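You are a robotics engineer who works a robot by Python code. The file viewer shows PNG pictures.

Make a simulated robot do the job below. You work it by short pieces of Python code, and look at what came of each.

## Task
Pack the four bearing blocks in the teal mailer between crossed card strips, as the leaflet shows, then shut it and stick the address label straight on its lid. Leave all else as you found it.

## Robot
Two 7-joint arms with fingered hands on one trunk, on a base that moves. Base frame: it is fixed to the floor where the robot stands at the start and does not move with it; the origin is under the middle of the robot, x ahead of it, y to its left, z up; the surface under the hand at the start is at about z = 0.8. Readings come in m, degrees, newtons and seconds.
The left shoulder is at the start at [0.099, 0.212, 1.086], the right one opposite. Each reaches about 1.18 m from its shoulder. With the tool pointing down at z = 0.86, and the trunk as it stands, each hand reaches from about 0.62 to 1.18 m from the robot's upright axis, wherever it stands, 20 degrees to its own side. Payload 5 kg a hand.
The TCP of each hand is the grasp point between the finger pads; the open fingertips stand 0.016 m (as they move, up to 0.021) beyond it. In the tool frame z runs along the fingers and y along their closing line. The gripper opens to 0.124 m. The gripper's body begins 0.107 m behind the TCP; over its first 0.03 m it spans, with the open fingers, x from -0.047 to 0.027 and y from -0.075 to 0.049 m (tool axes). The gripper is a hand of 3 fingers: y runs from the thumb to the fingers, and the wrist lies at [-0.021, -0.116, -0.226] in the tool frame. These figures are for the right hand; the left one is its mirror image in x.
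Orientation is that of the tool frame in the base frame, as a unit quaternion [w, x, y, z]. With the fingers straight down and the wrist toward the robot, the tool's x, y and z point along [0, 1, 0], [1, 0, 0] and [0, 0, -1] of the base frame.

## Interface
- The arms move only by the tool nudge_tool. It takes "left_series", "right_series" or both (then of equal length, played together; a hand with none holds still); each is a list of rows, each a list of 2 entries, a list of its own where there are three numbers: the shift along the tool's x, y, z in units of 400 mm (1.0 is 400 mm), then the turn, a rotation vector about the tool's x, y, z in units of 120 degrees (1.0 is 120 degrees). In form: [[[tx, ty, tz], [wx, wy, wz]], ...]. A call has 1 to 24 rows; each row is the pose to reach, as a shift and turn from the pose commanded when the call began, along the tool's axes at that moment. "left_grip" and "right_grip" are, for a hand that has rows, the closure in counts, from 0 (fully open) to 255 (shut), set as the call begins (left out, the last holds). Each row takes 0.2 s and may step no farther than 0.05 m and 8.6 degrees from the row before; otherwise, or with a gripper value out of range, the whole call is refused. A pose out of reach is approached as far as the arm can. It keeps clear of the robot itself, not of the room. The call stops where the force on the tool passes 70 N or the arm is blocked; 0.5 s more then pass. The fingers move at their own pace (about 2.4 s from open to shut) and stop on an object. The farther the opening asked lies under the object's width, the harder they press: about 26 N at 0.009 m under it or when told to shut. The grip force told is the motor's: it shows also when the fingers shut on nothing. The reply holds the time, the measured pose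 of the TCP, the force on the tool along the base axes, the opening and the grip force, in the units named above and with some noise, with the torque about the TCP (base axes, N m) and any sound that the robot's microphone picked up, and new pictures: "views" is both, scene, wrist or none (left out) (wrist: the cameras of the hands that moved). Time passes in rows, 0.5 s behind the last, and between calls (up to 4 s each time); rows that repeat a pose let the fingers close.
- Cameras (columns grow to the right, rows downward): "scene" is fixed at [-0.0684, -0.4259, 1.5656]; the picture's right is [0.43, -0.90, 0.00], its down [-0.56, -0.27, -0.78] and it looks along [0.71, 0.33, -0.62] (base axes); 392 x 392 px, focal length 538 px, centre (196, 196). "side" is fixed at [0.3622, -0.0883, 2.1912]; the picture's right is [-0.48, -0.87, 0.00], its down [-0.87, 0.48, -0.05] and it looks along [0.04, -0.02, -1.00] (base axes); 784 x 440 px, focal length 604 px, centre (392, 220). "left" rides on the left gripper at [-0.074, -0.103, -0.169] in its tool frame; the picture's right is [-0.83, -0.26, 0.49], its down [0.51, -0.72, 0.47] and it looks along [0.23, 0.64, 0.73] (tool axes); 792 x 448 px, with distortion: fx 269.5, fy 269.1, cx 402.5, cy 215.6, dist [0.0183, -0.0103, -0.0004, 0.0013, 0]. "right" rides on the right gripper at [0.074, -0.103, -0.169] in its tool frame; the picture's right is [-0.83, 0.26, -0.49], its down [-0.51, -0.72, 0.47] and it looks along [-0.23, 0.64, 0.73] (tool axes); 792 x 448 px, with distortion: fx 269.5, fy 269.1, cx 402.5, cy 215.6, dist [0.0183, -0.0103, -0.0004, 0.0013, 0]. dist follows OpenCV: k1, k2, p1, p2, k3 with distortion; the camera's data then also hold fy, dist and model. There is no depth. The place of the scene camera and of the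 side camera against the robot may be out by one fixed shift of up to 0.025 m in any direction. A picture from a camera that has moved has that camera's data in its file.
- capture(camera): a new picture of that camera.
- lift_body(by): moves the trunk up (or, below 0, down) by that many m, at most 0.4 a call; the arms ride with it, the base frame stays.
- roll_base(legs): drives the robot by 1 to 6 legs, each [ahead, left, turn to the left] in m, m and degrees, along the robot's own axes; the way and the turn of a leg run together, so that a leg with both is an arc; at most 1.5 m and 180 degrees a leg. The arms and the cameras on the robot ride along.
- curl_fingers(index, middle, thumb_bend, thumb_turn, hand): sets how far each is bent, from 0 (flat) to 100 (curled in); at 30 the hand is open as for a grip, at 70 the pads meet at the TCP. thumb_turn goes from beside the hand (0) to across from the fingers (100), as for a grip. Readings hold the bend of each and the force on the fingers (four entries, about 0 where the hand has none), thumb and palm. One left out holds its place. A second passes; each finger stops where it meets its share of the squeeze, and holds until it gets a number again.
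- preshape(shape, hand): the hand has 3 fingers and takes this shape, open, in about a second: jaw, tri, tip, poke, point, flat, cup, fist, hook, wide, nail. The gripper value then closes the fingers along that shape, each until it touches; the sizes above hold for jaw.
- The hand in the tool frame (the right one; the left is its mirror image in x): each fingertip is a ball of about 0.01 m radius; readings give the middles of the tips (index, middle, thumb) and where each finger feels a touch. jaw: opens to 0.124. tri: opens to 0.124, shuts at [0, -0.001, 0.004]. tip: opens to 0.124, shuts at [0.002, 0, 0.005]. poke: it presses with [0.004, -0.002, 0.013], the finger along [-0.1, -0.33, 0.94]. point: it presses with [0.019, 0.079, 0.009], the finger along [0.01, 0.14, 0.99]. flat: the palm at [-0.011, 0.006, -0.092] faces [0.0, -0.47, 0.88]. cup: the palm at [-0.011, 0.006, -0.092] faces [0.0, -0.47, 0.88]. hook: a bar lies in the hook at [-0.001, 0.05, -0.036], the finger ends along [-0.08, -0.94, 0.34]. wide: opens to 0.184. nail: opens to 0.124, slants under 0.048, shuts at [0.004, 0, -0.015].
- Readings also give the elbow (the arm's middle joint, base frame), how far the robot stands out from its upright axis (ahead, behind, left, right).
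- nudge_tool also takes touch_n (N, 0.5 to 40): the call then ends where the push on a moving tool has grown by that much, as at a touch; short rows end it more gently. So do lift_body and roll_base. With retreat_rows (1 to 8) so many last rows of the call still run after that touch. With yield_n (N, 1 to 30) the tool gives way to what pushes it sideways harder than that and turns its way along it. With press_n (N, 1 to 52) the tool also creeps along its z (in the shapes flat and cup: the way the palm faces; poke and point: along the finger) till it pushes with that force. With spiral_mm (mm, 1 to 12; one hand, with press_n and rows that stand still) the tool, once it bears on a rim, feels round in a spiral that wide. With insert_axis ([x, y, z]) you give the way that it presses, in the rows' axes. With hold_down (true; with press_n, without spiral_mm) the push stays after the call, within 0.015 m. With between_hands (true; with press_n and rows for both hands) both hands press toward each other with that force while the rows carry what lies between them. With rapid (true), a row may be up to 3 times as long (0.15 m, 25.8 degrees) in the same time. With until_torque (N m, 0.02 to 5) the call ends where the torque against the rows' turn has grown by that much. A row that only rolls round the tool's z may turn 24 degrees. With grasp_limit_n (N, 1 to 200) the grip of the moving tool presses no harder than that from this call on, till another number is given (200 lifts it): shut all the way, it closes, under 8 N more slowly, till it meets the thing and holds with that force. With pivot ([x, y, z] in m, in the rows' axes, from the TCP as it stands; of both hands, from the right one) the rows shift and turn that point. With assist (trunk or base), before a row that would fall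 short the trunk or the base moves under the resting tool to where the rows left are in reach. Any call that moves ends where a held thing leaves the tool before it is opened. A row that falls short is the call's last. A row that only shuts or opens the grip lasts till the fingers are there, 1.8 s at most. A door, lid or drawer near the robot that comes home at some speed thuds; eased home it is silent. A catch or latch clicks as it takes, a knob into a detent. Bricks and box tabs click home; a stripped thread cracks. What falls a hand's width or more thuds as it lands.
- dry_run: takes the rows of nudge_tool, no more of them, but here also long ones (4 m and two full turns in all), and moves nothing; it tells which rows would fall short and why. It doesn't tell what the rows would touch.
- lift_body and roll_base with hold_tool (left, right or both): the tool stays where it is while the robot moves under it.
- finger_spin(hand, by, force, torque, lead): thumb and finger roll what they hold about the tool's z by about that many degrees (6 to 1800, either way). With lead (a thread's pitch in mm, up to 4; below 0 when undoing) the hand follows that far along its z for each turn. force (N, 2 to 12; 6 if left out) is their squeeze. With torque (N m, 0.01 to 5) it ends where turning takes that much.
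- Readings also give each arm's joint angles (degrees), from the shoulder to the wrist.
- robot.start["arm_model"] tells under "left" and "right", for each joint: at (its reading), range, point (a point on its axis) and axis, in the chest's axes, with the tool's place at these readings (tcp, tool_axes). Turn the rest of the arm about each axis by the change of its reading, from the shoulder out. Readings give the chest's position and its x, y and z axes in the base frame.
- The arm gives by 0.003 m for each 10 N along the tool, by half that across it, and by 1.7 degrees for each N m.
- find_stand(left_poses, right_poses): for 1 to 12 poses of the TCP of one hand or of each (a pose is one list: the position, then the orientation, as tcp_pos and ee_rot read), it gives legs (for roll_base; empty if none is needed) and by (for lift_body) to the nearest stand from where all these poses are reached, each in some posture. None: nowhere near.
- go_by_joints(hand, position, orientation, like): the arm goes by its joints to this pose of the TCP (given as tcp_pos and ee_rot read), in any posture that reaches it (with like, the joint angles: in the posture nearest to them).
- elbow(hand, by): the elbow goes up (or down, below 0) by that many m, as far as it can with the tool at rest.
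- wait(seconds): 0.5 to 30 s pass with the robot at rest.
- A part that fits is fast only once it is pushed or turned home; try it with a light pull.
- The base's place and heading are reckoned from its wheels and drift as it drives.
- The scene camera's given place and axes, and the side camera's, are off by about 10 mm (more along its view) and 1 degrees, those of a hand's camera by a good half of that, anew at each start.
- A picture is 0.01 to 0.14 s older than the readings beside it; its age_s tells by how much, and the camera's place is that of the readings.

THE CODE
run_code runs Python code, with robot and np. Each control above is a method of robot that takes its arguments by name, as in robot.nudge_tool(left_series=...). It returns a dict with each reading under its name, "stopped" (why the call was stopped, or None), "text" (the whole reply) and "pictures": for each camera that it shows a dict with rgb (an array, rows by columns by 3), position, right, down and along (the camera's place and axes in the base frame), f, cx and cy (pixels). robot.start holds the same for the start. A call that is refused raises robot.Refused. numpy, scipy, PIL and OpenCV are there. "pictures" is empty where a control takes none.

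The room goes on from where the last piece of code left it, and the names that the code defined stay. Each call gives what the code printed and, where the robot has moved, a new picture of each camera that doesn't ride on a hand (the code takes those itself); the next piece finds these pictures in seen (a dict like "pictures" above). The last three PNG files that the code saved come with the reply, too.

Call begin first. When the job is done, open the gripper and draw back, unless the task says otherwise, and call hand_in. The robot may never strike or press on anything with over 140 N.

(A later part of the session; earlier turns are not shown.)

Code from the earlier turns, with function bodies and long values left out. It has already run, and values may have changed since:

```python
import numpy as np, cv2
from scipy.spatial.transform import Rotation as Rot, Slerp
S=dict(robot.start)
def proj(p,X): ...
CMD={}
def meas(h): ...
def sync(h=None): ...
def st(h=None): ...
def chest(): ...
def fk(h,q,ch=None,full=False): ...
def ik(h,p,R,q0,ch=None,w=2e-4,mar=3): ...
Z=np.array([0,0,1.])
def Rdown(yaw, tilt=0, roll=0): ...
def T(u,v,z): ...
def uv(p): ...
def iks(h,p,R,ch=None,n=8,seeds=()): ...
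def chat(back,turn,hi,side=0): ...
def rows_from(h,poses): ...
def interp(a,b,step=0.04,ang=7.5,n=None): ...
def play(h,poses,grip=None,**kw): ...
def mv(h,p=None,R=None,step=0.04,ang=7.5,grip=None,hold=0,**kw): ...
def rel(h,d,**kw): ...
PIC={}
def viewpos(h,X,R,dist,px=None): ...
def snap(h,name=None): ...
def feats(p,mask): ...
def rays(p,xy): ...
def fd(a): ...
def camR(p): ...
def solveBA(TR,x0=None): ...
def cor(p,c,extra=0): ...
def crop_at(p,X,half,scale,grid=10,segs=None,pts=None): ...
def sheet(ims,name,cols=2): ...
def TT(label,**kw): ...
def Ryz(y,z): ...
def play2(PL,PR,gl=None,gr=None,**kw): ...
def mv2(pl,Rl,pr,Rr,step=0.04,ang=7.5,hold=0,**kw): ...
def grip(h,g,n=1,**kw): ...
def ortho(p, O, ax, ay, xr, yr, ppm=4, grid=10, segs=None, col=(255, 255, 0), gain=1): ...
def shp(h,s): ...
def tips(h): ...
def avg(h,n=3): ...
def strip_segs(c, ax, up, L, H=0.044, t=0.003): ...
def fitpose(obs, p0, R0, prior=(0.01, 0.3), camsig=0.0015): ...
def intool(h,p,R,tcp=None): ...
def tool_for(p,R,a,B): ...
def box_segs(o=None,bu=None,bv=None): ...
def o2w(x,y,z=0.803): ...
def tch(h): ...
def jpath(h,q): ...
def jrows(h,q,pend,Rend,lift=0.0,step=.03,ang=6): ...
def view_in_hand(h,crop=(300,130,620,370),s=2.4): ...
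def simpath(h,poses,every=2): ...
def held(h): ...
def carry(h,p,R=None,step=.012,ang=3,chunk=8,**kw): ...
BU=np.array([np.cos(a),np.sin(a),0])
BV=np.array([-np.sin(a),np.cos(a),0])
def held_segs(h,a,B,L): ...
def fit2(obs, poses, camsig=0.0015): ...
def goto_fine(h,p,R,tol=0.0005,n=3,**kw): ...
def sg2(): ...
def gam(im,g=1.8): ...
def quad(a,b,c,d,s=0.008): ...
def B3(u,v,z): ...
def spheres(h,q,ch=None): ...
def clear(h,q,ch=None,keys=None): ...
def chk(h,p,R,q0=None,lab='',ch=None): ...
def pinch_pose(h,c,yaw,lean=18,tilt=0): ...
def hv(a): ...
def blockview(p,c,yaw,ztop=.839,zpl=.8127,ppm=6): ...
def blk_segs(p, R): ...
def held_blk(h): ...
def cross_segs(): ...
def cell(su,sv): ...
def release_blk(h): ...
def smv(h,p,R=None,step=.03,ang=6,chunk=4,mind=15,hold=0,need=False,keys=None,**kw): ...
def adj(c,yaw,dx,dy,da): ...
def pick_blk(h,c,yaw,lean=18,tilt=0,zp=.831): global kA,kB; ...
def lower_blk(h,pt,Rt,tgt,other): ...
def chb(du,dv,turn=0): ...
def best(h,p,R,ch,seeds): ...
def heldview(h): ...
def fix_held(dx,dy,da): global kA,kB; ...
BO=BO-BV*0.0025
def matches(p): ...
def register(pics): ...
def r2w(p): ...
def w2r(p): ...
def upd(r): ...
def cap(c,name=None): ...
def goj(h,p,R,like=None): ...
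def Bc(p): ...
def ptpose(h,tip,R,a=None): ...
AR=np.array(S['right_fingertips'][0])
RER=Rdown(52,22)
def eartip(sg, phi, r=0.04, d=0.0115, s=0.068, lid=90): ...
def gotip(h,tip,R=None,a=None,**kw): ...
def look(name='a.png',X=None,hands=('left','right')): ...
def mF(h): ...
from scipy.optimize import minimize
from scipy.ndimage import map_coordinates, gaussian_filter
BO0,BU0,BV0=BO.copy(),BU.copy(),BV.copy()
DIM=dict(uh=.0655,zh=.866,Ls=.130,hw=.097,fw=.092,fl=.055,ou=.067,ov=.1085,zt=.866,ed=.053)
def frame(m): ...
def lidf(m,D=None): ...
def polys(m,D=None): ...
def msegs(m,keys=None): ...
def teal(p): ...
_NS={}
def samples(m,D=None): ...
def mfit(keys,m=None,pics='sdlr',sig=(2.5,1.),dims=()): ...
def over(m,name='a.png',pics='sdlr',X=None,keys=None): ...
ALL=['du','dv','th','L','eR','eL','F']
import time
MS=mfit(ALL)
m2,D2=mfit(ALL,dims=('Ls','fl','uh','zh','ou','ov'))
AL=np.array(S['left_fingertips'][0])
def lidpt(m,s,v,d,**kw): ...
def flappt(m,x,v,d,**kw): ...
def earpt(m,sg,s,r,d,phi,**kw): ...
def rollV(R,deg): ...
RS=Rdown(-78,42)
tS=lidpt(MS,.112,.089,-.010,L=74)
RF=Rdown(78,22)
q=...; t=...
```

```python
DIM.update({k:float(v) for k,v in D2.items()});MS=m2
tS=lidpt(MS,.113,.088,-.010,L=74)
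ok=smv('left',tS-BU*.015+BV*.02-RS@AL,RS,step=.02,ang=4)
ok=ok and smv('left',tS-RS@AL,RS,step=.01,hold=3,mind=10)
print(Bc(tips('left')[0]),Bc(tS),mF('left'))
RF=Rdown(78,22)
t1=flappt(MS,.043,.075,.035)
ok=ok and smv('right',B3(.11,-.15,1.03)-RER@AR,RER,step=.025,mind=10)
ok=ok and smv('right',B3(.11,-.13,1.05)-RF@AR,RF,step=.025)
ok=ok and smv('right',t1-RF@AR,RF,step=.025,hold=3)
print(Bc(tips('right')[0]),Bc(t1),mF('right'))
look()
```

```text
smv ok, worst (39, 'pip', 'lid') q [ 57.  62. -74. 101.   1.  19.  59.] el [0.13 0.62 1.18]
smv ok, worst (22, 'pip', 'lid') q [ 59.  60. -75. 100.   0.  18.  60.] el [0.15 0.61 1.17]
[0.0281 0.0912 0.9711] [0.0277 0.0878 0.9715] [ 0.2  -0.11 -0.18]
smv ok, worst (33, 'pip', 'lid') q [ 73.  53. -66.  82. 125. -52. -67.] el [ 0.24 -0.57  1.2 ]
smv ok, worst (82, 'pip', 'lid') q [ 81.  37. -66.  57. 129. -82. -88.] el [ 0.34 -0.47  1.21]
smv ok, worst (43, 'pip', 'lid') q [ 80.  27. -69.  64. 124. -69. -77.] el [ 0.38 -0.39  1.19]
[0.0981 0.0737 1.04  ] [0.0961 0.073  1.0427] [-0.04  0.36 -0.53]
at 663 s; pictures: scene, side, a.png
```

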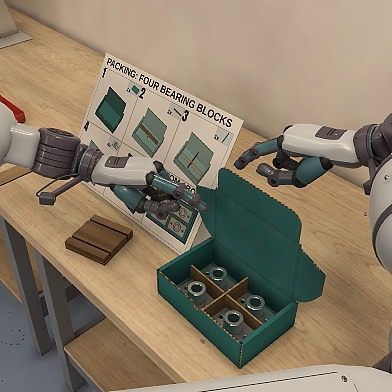

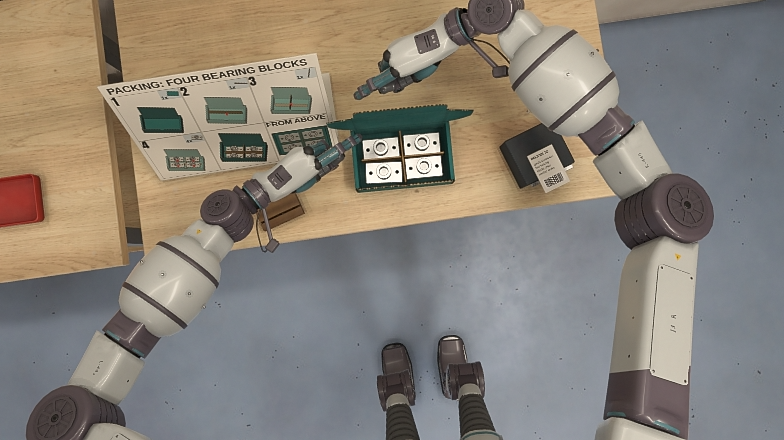

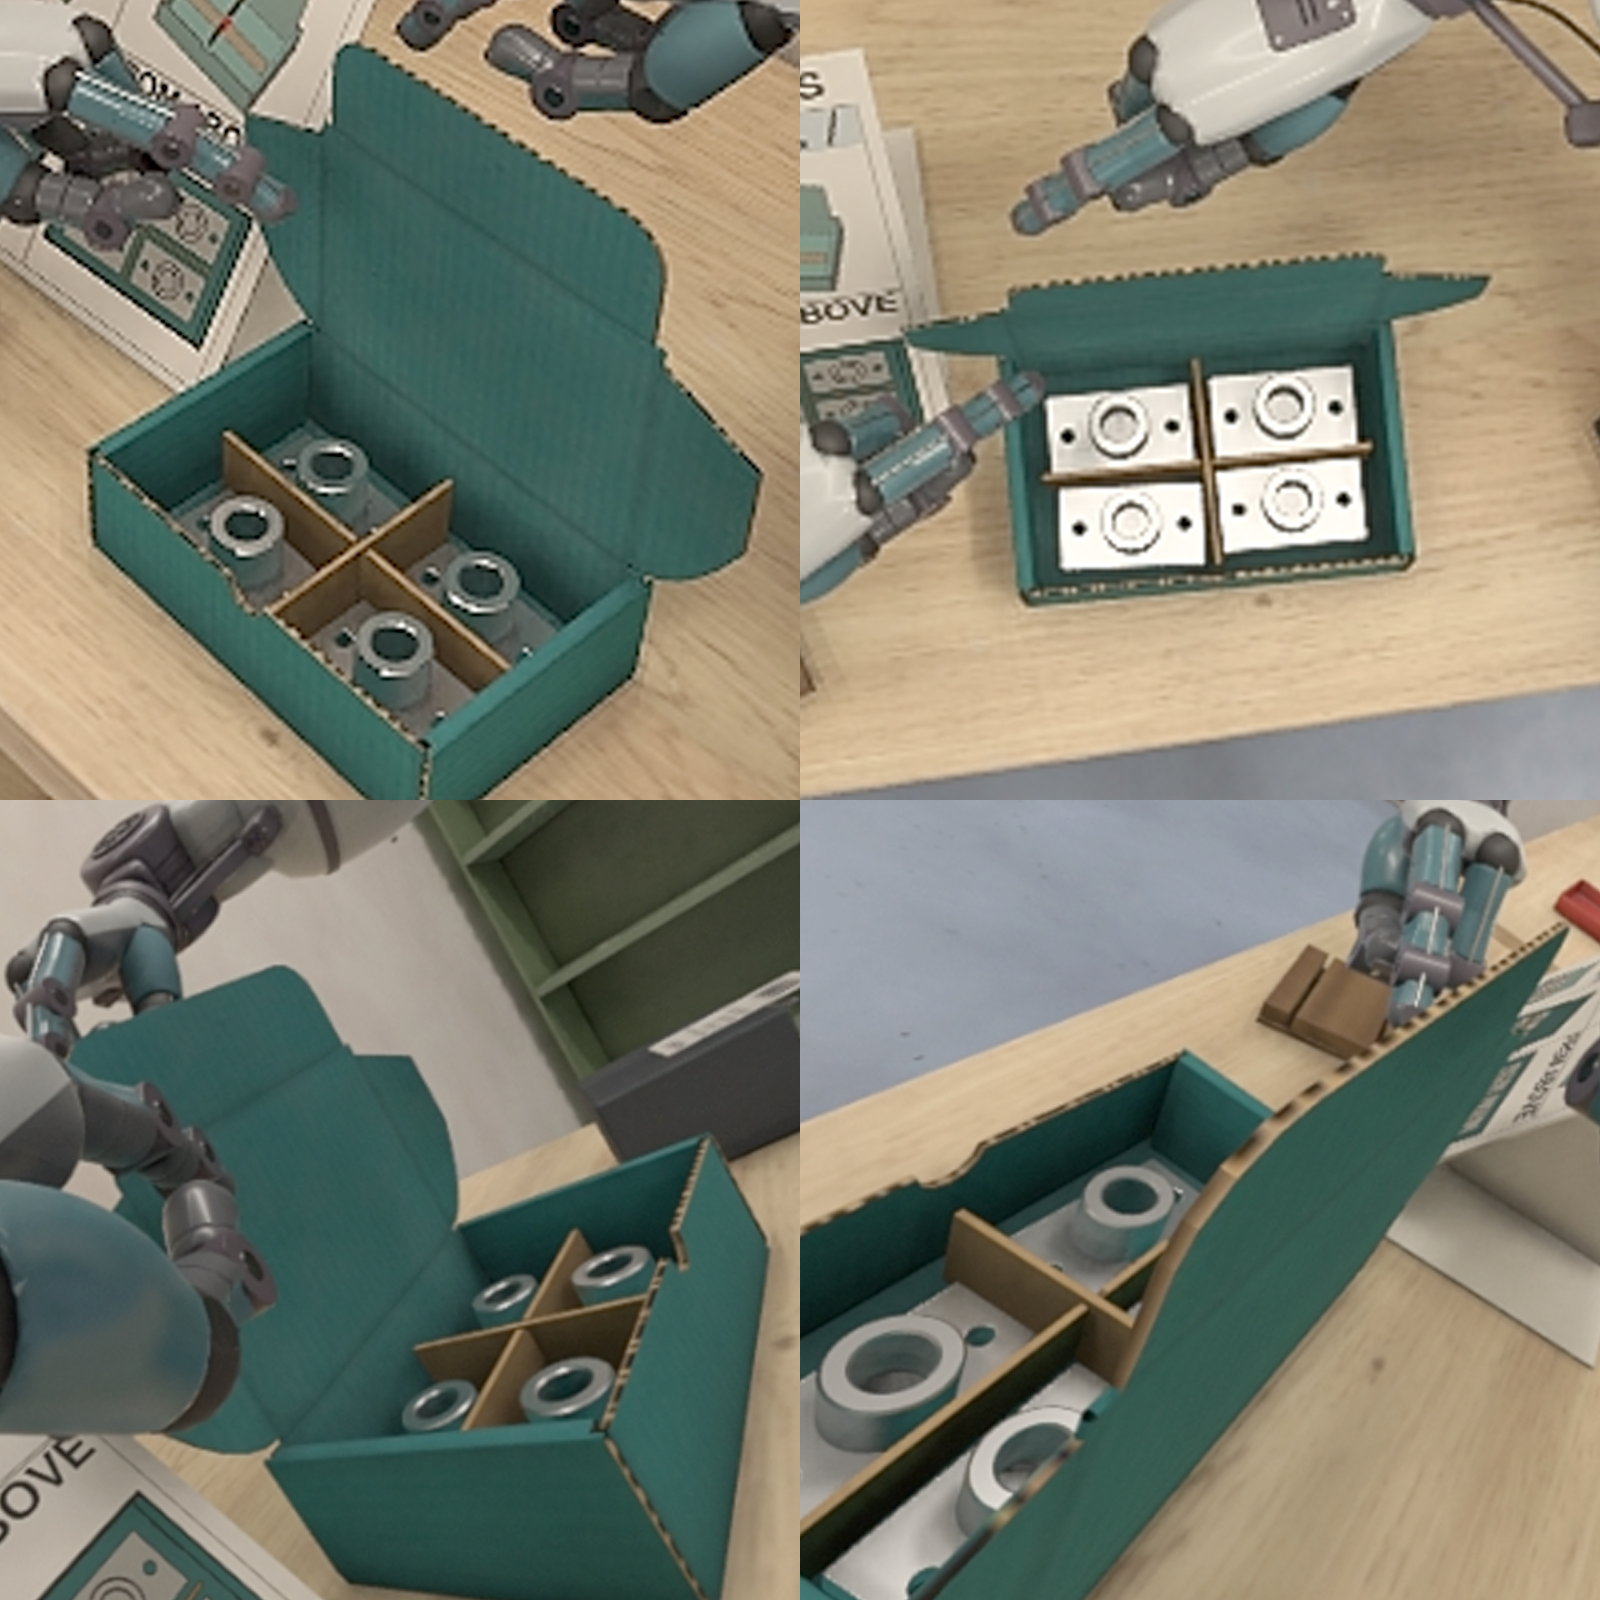

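```python
def both():
    upd(robot.wait(seconds=.5));return 'R',mF('right'),S['right_finger forces'],'L',mF('left'),S['left_finger forces']
for L,F in[(88,0),(81,2),(74,4),(74,14),(74,24),(74,34)]:
    r=gotip('right',flappt(MS,.041,.074,.013,L=L,F=F),step=.005)
    print(L,F,*both())
    if r['stopped'] or np.linalg.norm(mF('right'))>8:break
look();m=mfit(ALL,m={**MS,'L':74,'F':30});over(m)
```

```text
88 0 R [-0.05 -0.01 -0.29] [0.0, 0.1, 0.1, 0.1, 0.0, 0.0] L [ 0.36  0.27 -0.28] [0.0, 0.1, 0.0, 0.1, 0.0, 0.0]
81 2 R [ 0.21 -0.5  -0.36] [0.5, 0.1, 0.1, 0.0, 0.0, 0.0] L [ 0.06  0.04 -0.12] [0.1, 0.0, 0.0, 0.0, 0.0, 0.0]
74 4 R [1.7  0.85 0.09] [1.2, 0.0, 0.0, 0.0, 0.0, 0.1] L [-0.46 -0.33 -0.01] [0.3, 0.0, 0.1, 0.0, 0.1, 0.0]
74 14 R [ 3.14 -0.2  -0.02] [2.8, 0.0, 0.1, 0.1, 0.1, 0.1] L [-3.27  0.45  0.15] [3.1, 0.1, 0.0, 0.0, 0.1, 0.0]
74 24 R [ 4.44 -0.75  0.76] [4.2, 0.0, 0.1, 0.1, 0.0, 0.1] L [-4.92  0.67 -1.33] [5.4, 0.1, 0.0, 0.1, 0.0, 0.0]
74 34 R [ 5.42 -0.86  1.53] [4.9, 0.0, 0.0, 0.0, 0.1, 0.1] L [-6.64  1.12 -1.98] [6.4, 0.0, 0.0, 0.0, 0.1, 0.1]
{'du': 0.5, 'dv': 0.5, 'th': -1.6, 'L': 76.1, 'eR': 6.8, 'eL': 1.2, 'F': 32.3} {} -222.5
at 672 s; pictures: scene, side, a.png
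```

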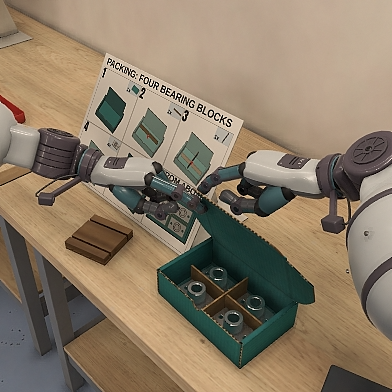

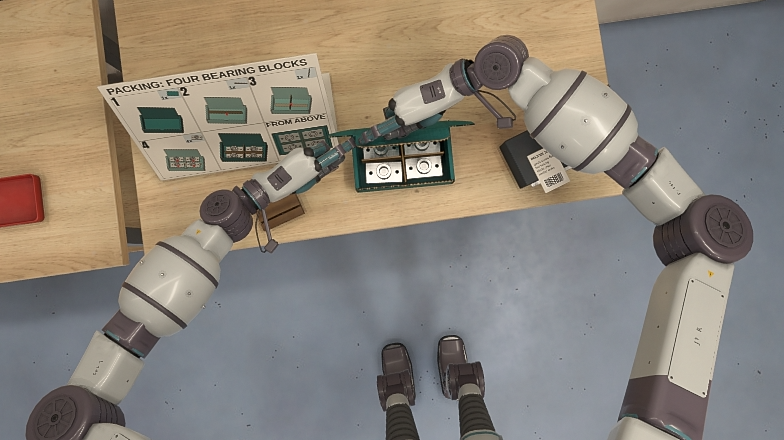

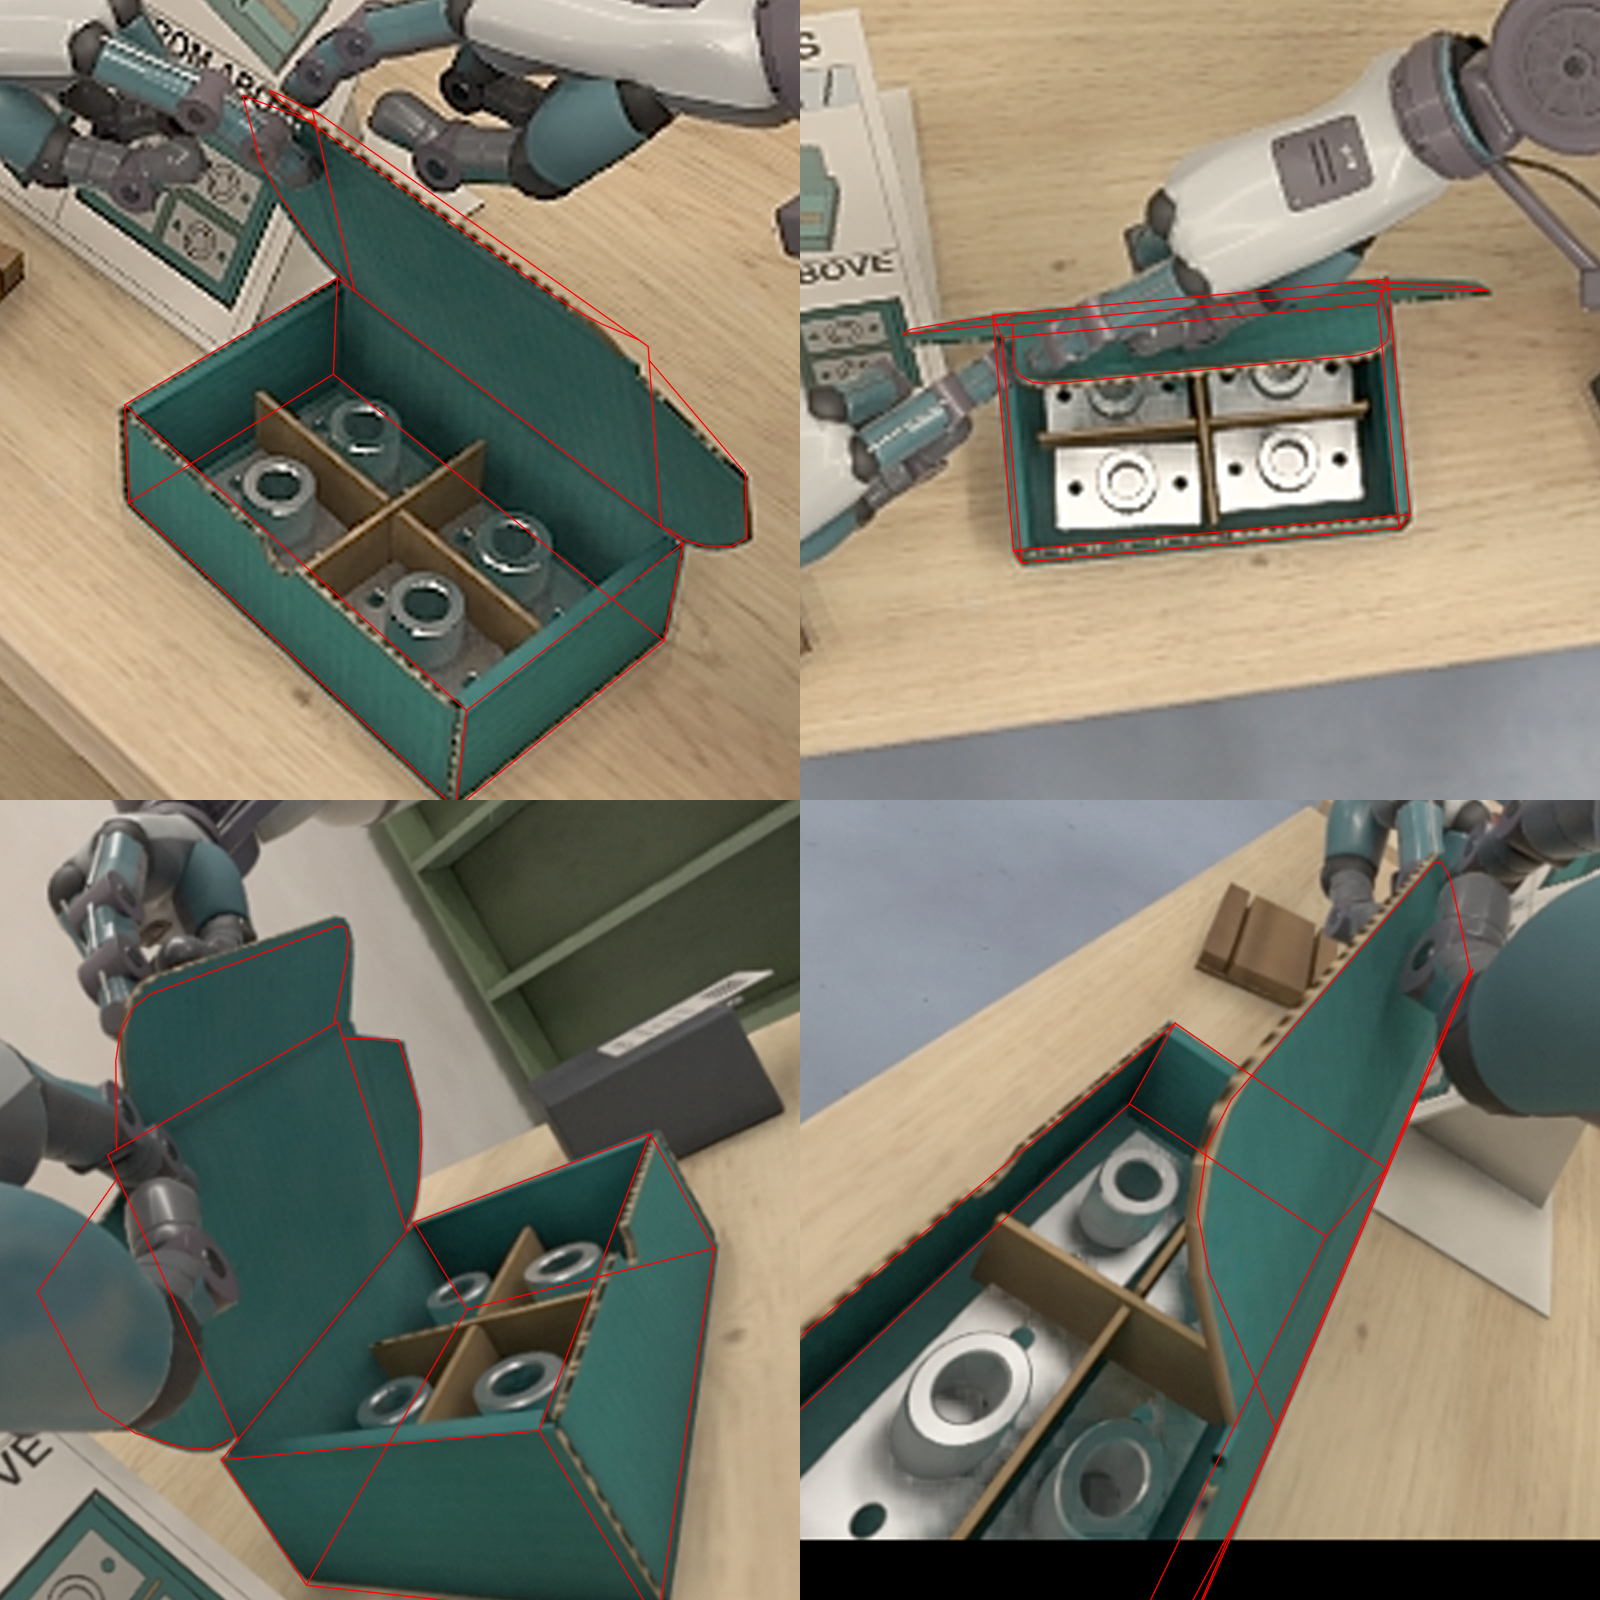

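```python
for L,F,ti,ro in[(74,44,19,0),(74,54,16,4),(74,64,14,10),(74,74,13,16),(74,84,12,22)]:
    R=rollV(Rdown(76,ti),ro)
    r=gotip('right',flappt(MS,.041,.074,.013,L=L,F=F),R,step=.005,ang=2.5)
    print(L,F,*both())
    if r['stopped'] or np.linalg.norm(mF('right'))>10:break
look();m=mfit(ALL,m={**MS,'L':73,'F':75},pics='sdl');over(m,'b.png')
```

```text
74 44 R [ 5.52 -0.77  2.03] [5.1, 0.0, 0.1, 0.0, 0.1, 0.0] L [-7.22  0.32 -2.21] [7.4, 0.1, 0.0, 0.1, 0.0, 0.0]
74 54 R [ 3.99 -0.87  3.19] [4.9, 0.0, 0.0, 0.0, 0.0, 0.0] L [-5.88 -0.8  -3.52] [5.9, 0.0, 0.1, 0.0, 0.0, 0.1]
74 64 R [2.98 0.54 3.38] [4.7, 0.0, 0.0, 0.1, 0.0, 0.0] L [-5.24 -0.41 -2.75] [5.1, 0.1, 0.0, 0.1, 0.1, 0.0]
74 74 R [2.26 0.83 4.06] [4.4, 0.0, 0.0, 0.0, 0.1, 0.0] L [-3.88 -0.34 -1.9 ] [4.2, 0.0, 0.1, 0.1, 0.0, 0.0]
74 84 R [1.21 0.19 3.88] [4.1, 0.1, 0.0, 0.0, 0.1, 0.1] L [-3.23 -0.79 -1.19] [2.8, 0.0, 0.0, 0.0, 0.0, 0.0]
{'du': 1.6, 'dv': 0.4, 'th': -2.1, 'L': 72.2, 'eR': 2.4, 'eL': 11.2, 'F': 72.7} {} -187.4
at 680 s; pictures: scene, side, a.png, b.png
```

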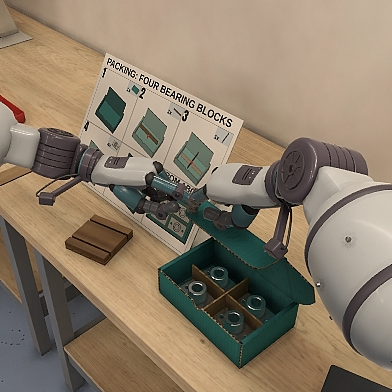

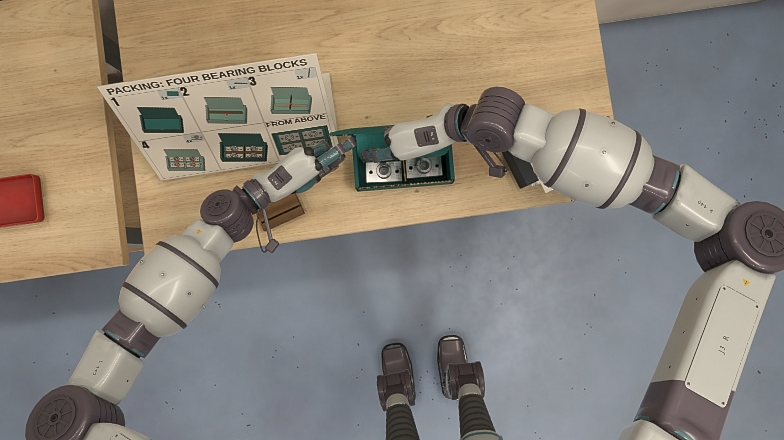

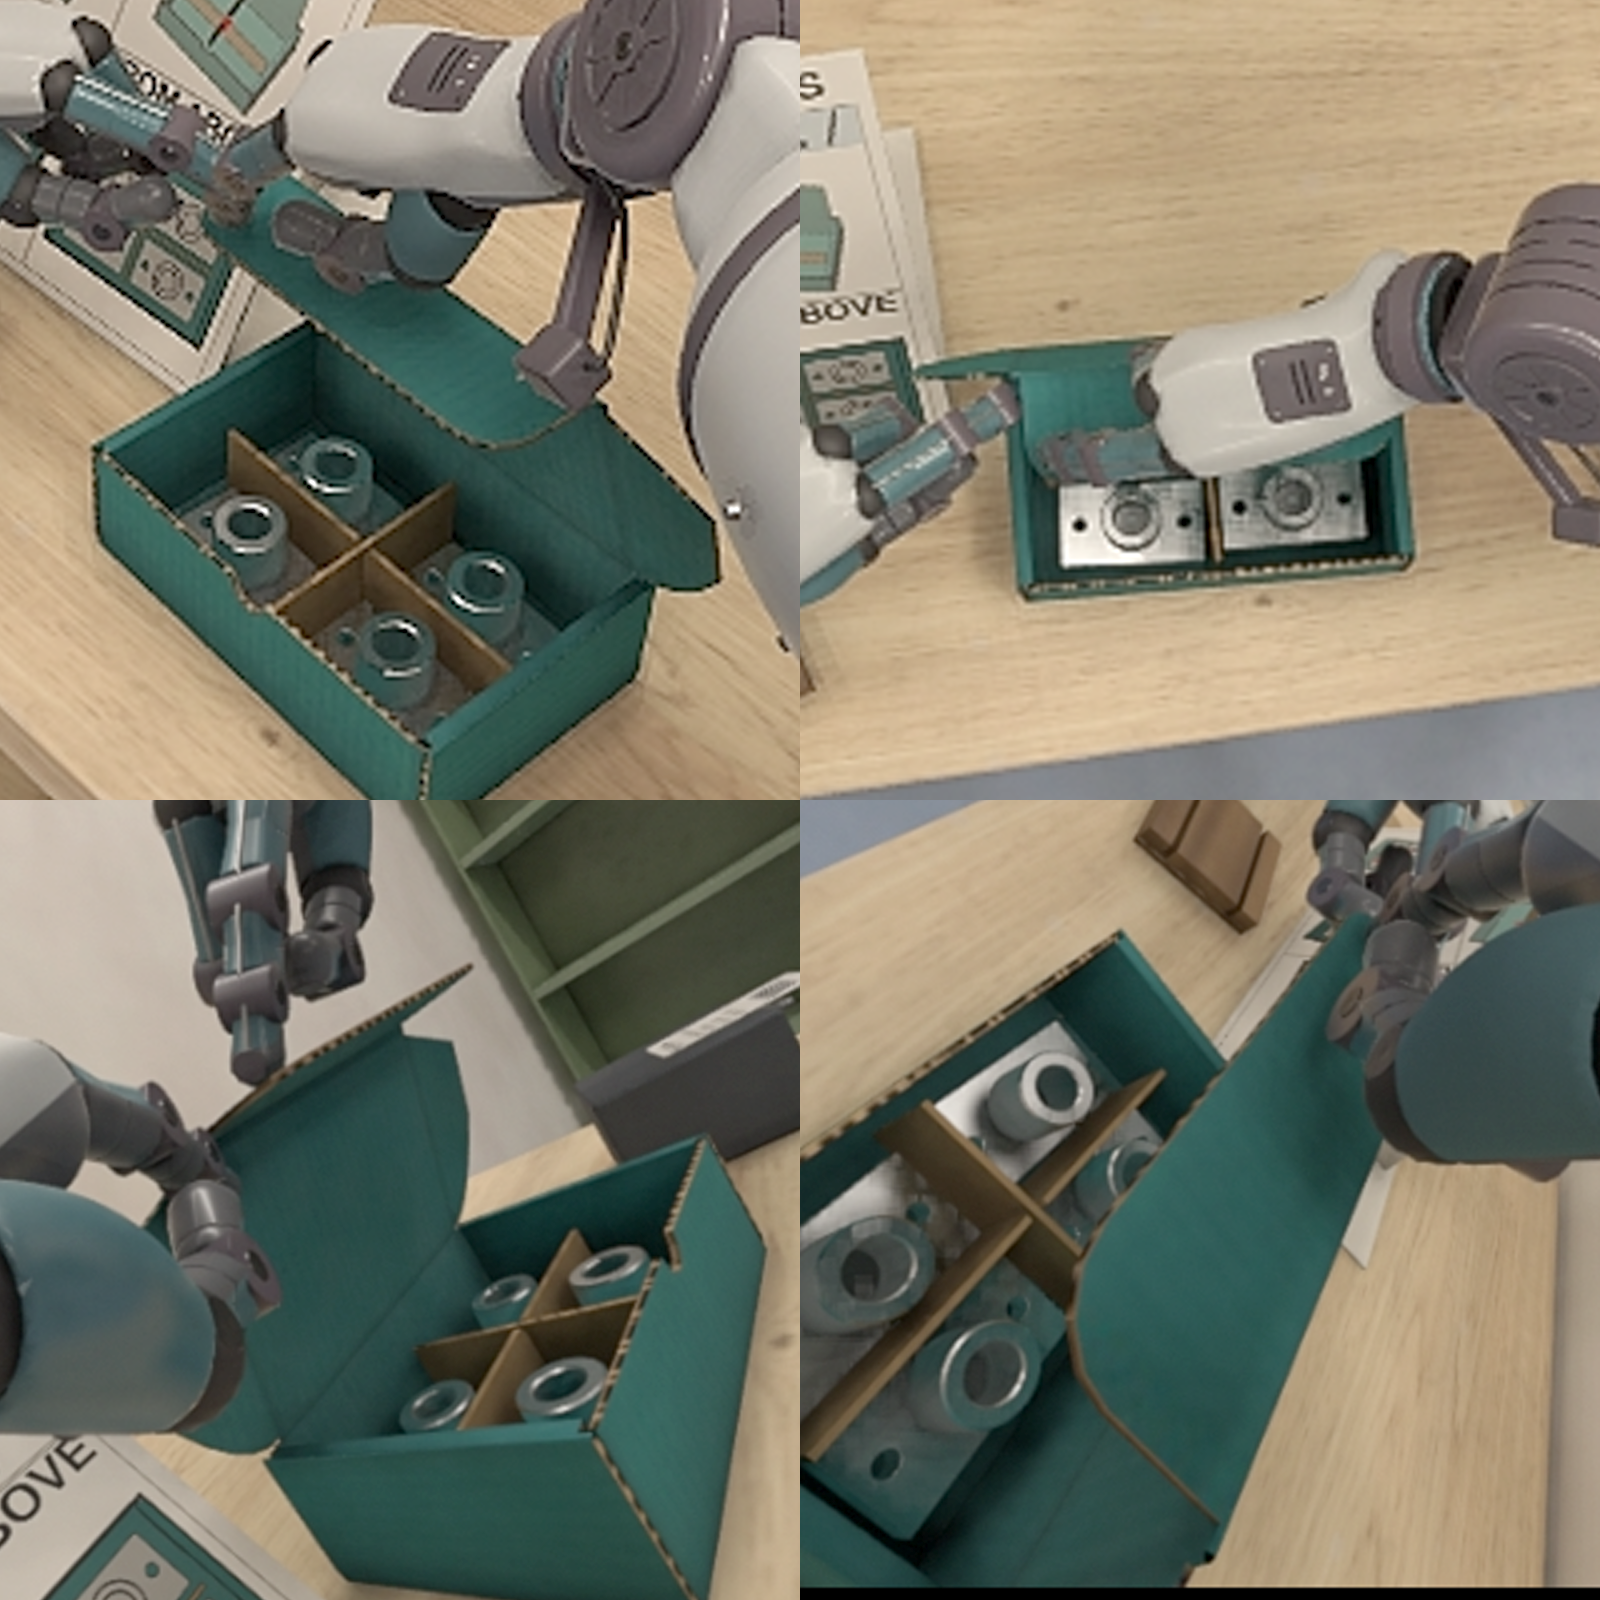

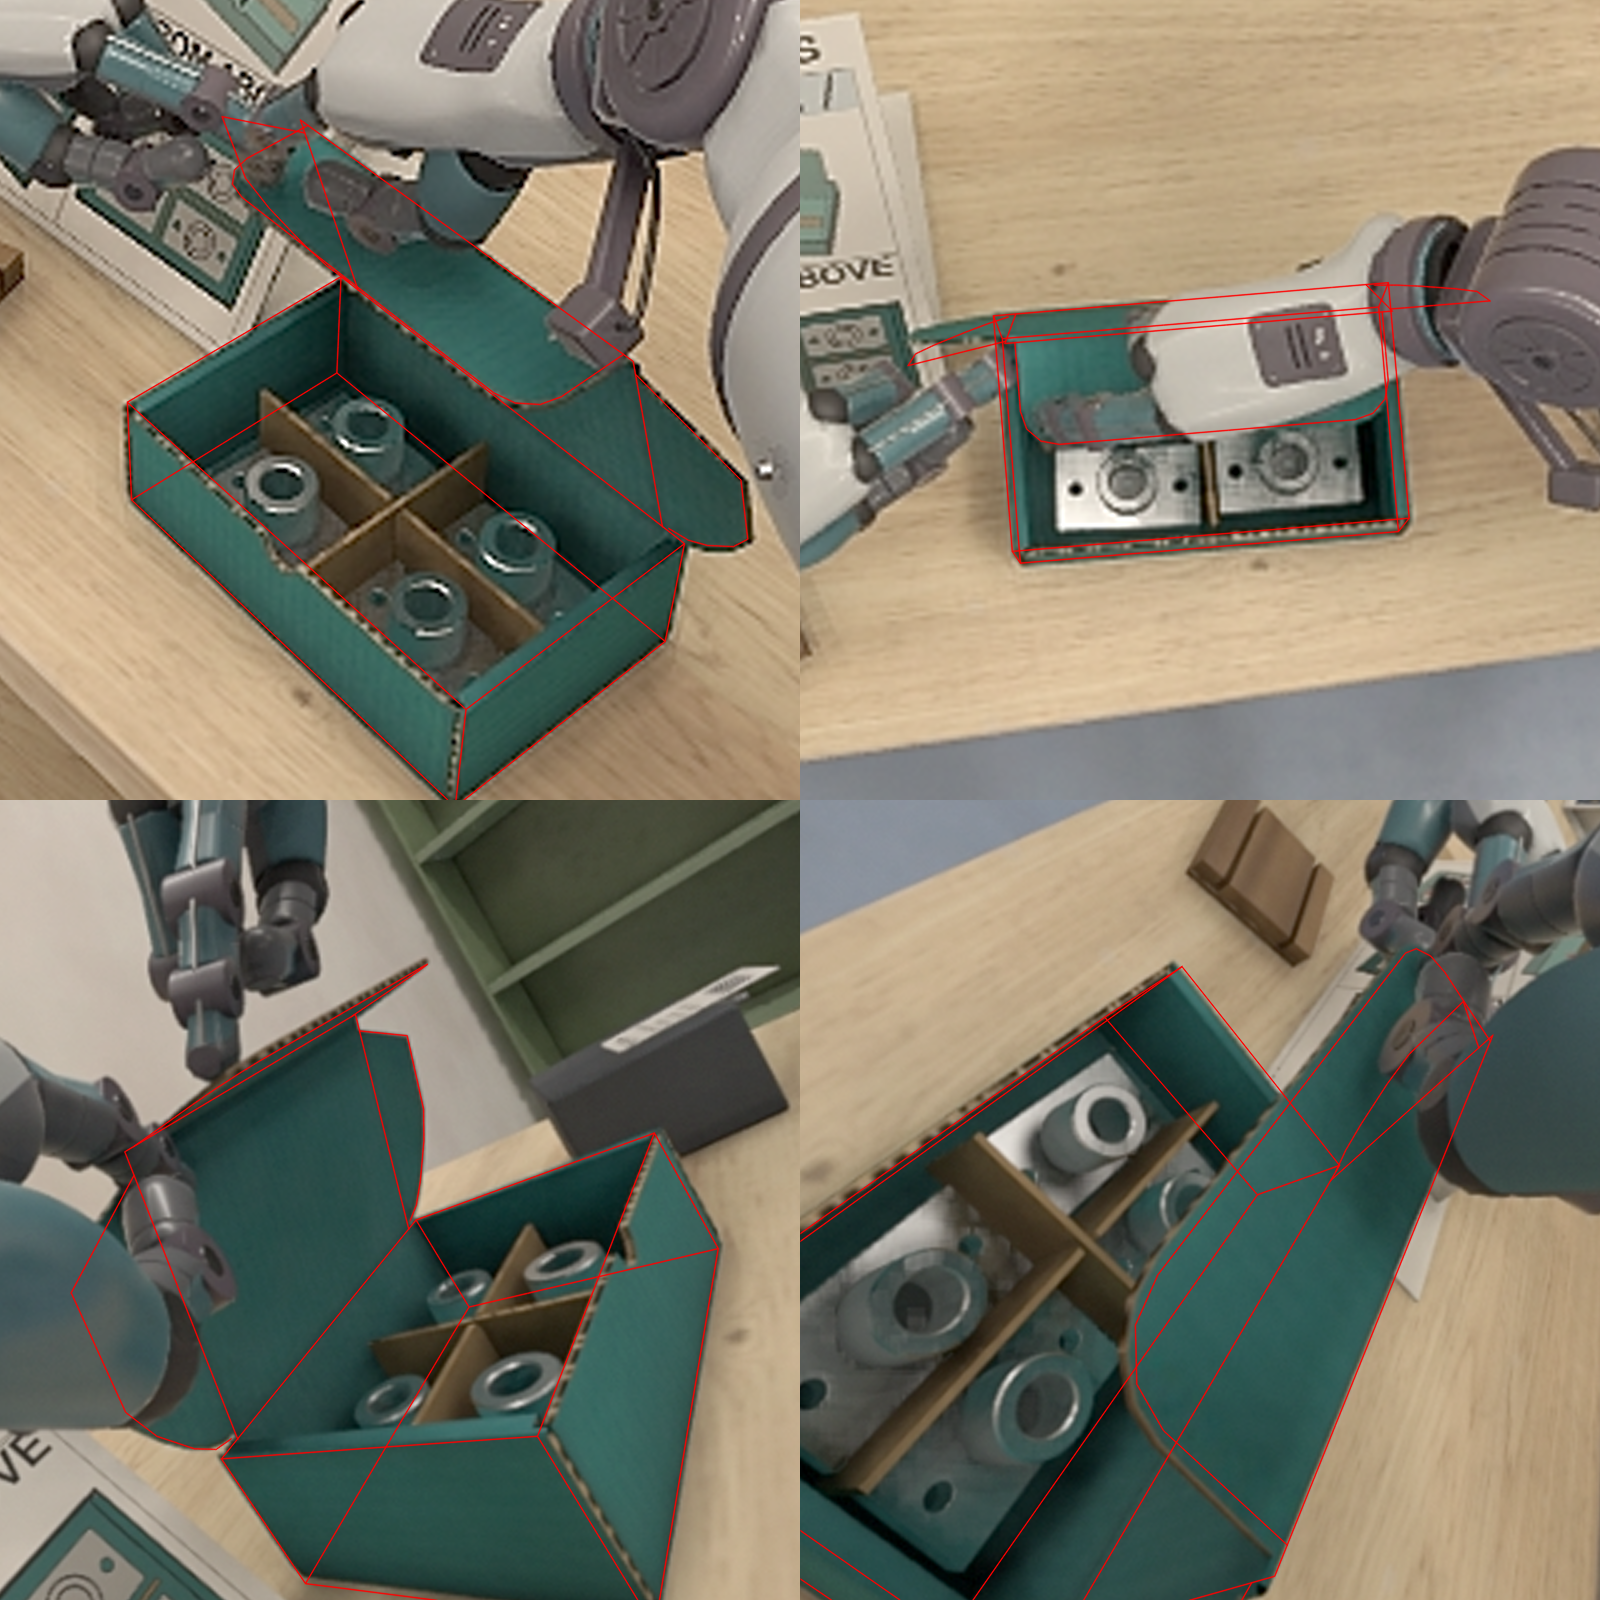

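```python
MS.update(du=1.3,dv=.4,th=-2.1)
for L,F,ti,ro in[(75,94,12,27),(77,104,12,32),(80,112,12,36)]:
    R=rollV(Rdown(76,ti),ro)
    r=gotip('right',flappt(MS,.040,.072,.013,L=L,F=F),R,step=.005,ang=2.5)
    print(L,F,*both())
    if r['stopped'] or np.linalg.norm(mF('right'))>10:break
look();m=mfit(ALL,m={**MS,'L':76,'F':102},pics='sdl');over(m)
```

```text
75 94 R [-0.95  2.21  4.35] [4.0, 0.0, 0.0, 0.0, 0.0, 0.0] L [-0.51 -0.15 -0.11] [0.1, 0.0, 0.1, 0.0, 0.0, 0.0]
77 104 R [-1.76  1.2   3.99] [4.4, 0.0, 0.0, 0.0, 0.0, 0.0] L [0.09 0.05 0.14] [0.0, 0.1, 0.1, 0.0, 0.0, 0.0]
80 112 R [-2.07 -0.82  3.96] [4.6, 0.1, 0.0, 0.0, 0.0, 0.0] L [ 0.82  0.76 -1.23] [1.6, 0.0, 0.1, 0.1, 0.0, 0.1]
{'du': 1.6, 'dv': -0.1, 'th': -2.2, 'L': 78.4, 'eR': 1.2, 'eL': 8.8, 'F': 101.7} {} -178.1
at 685 s; pictures: scene, side, a.png
```

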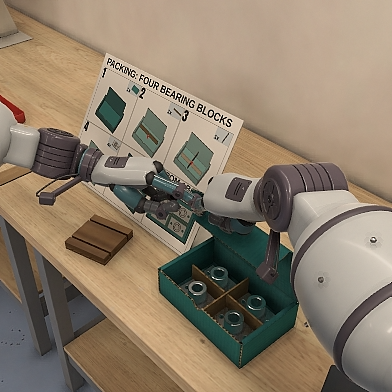

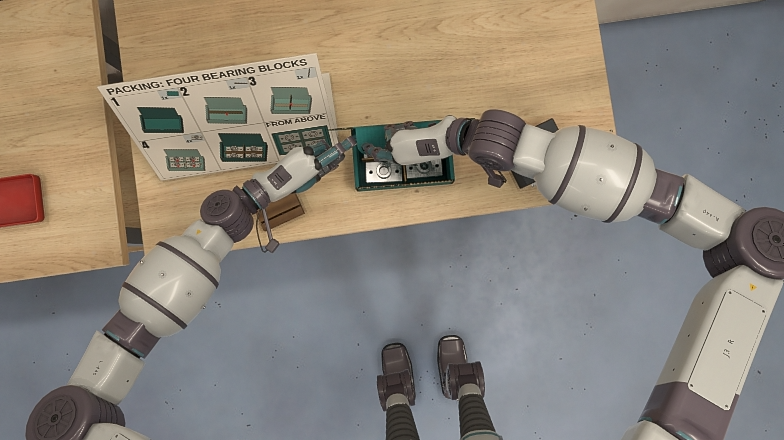

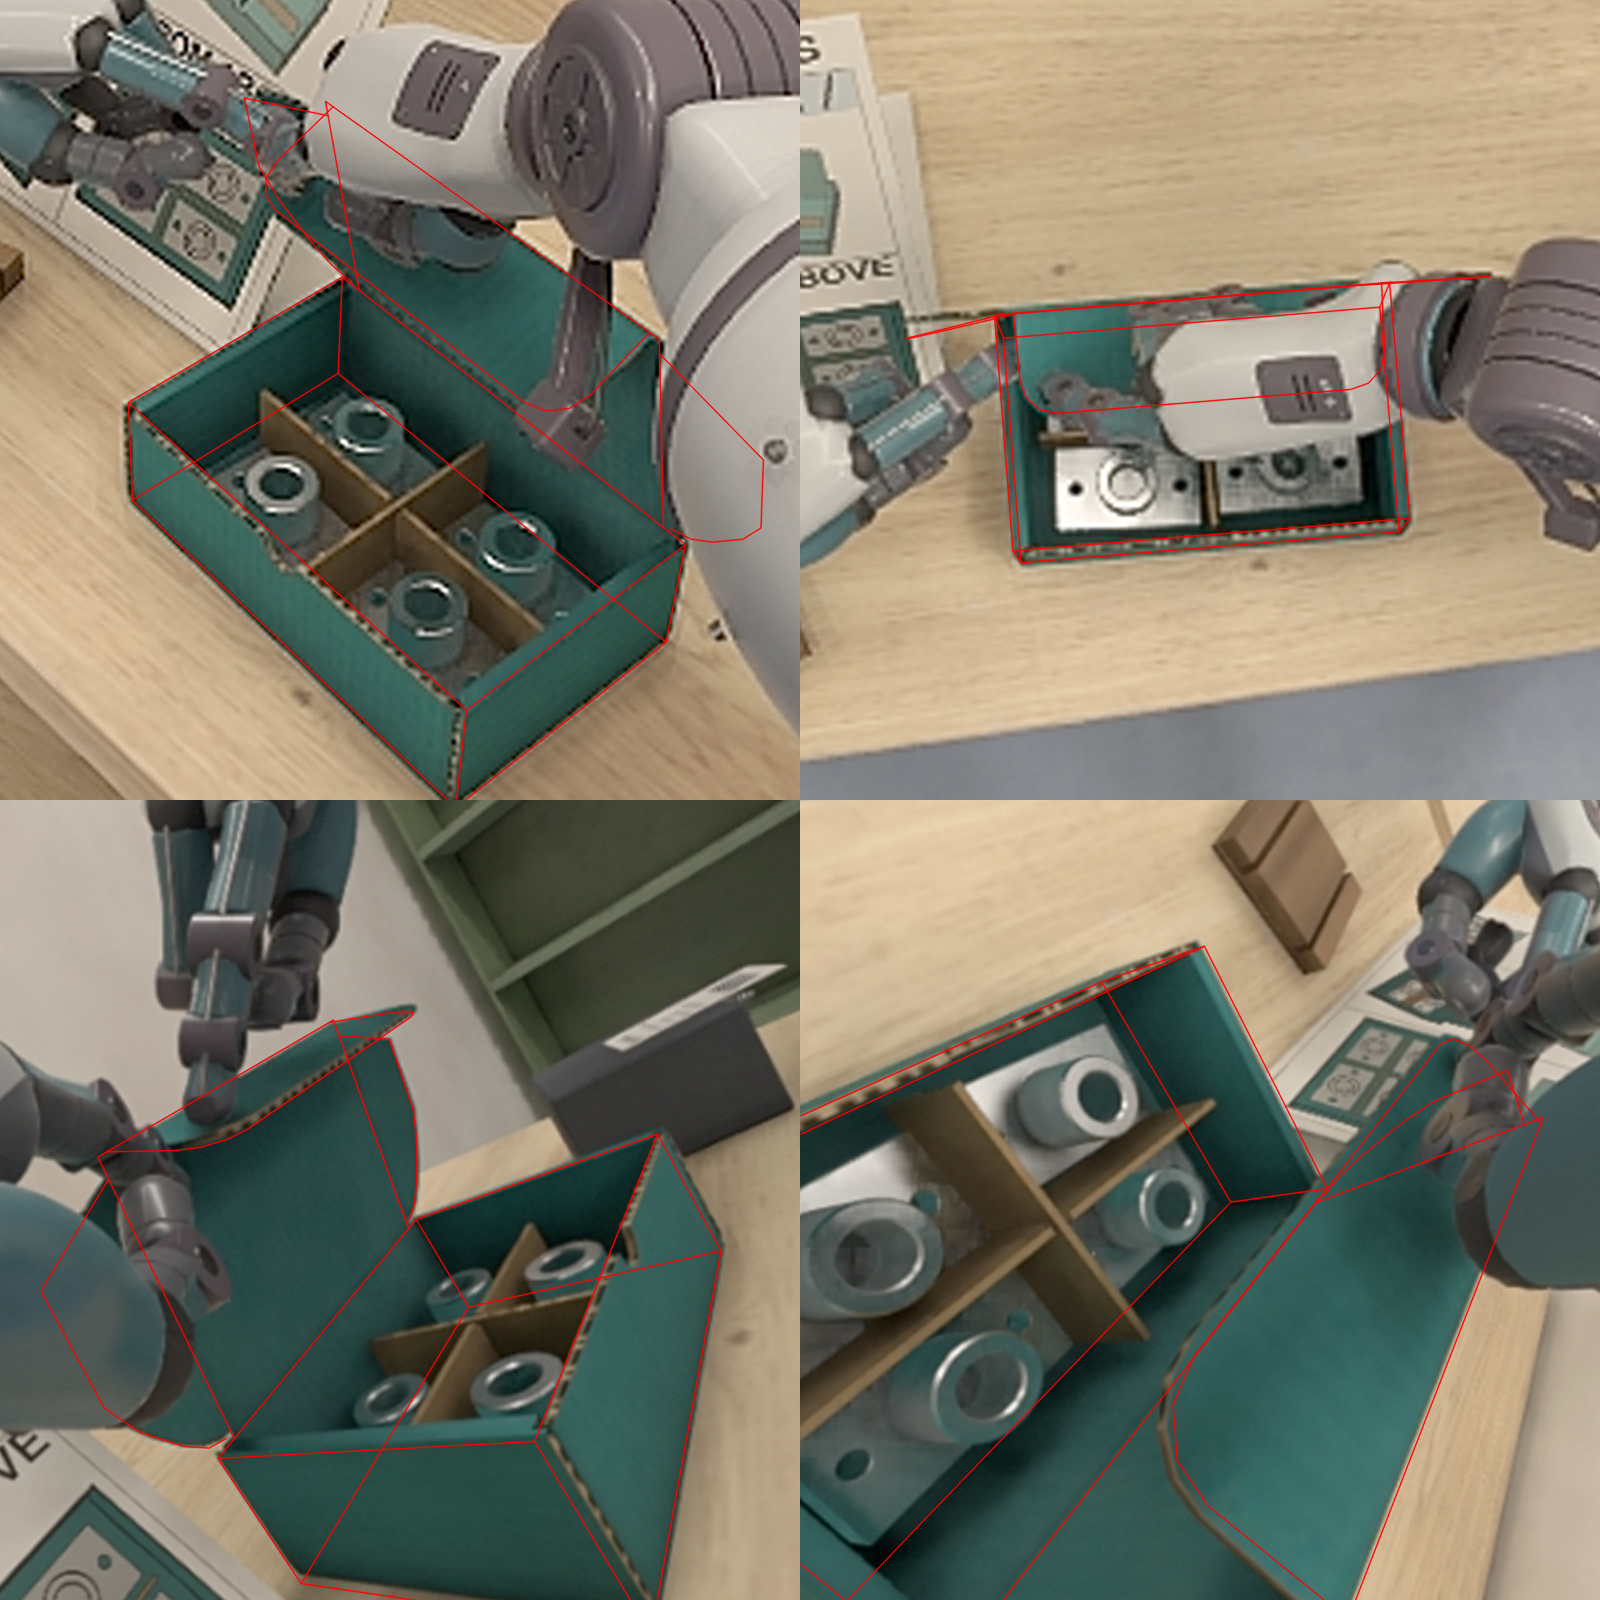

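```python
rel('left',BV*.025-Z*.004-BU*.006,step=.008);rel('left',BV*.02-BU*.03,step=.015)
for L,F,ti,ro in[(81,120,12,40),(82,127,12,44),(83,133,12,47)]:
    R=rollV(Rdown(76,ti),ro)
    r=gotip('right',flappt(MS,.041,.068,.013,L=L,F=F),R,step=.005,ang=2.5)
    print(L,F,*both())
look();m=mfit(ALL,m={**MS,'L':81,'F':123},pics='sdl');over(m,'b.png')
for L,F,ti,ro in[(82,122,12,44),(82,112,12,40),(82,102,12,36),(82,92,12,32),(82,80,12,28)]:
    R=rollV(Rdown(76,ti),ro)
    r=gotip('right',flappt(MS,.041,.068,.013,L=L,F=F),R,step=.005,ang=2.5)
    print(L,F,*both())
look();m=mfit(ALL,m={**MS,'L':82,'F':98},pics='sdl');over(m,'a.png')
```

```text
81 120 R [-1.04  1.81  2.97] [3.6, 0.0, 0.1, 0.0, 0.1, 0.0] L [-0.35  0.12  0.21] [0.1, 0.0, 0.1, 0.0, 0.0, 0.0]
82 127 R [-1.15  1.63  3.68] [3.3, 0.0, 0.0, 0.0, 0.0, 0.1] L [-0.12 -0.1   0.11] [0.0, 0.0, 0.0, 0.0, 0.0, 0.0]
83 133 R [-1.53  1.98  3.73] [3.8, 0.1, 0.0, 0.0, 0.0, 0.0] L [-0.08  0.01  0.34] [0.1, 0.0, 0.0, 0.0, 0.0, 0.0]
{'du': 1.7, 'dv': -0.3, 'th': -2.2, 'L': 82.7, 'eR': 0.7, 'eL': 0.1, 'F': 125.4} {} -184.5
82 122 R [-0.91  0.27  1.78] [2.2, 0.1, 0.0, 0.0, 0.0, 0.1] L [-0.26  0.08  0.42] [0.0, 0.0, 0.0, 0.1, 0.1, 0.0]
82 112 R [-0.5  -0.24  1.47] [1.1, 0.0, 0.0, 0.1, 0.1, 0.1] L [-0.01  0.24 -0.24] [0.0, 0.0, 0.0, 0.0, 0.0, 0.1]
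82 102 R [-0.14 -0.1   1.01] [1.1, 0.0, 0.0, 0.0, 0.0, 0.0] L [-0.01  0.2   0.58] [0.1, 0.0, 0.1, 0.1, 0.0, 0.1]
82 92 R [0.04 0.1  0.13] [0.1, 0.0, 0.0, 0.0, 0.1, 0.0] L [ 0.09 -0.14  0.13] [0.0, 0.1, 0.0, 0.0, 0.1, 0.0]
82 80 R [-0.12 -0.12 -0.22] [0.0, 0.0, 0.0, 0.0, 0.1, 0.0] L [-0.03 -0.02 -0.08] [0.1, 0.1, 0.0, 0.0, 0.0, 0.1]
{'du': 1.7, 'dv': 0.3, 'th': -2.1, 'L': 82.5, 'eR': 1.2, 'eL': -0.3, 'F': 91.9} {} -187.7
at 700 s; pictures: scene, side, b.png, a.png
```

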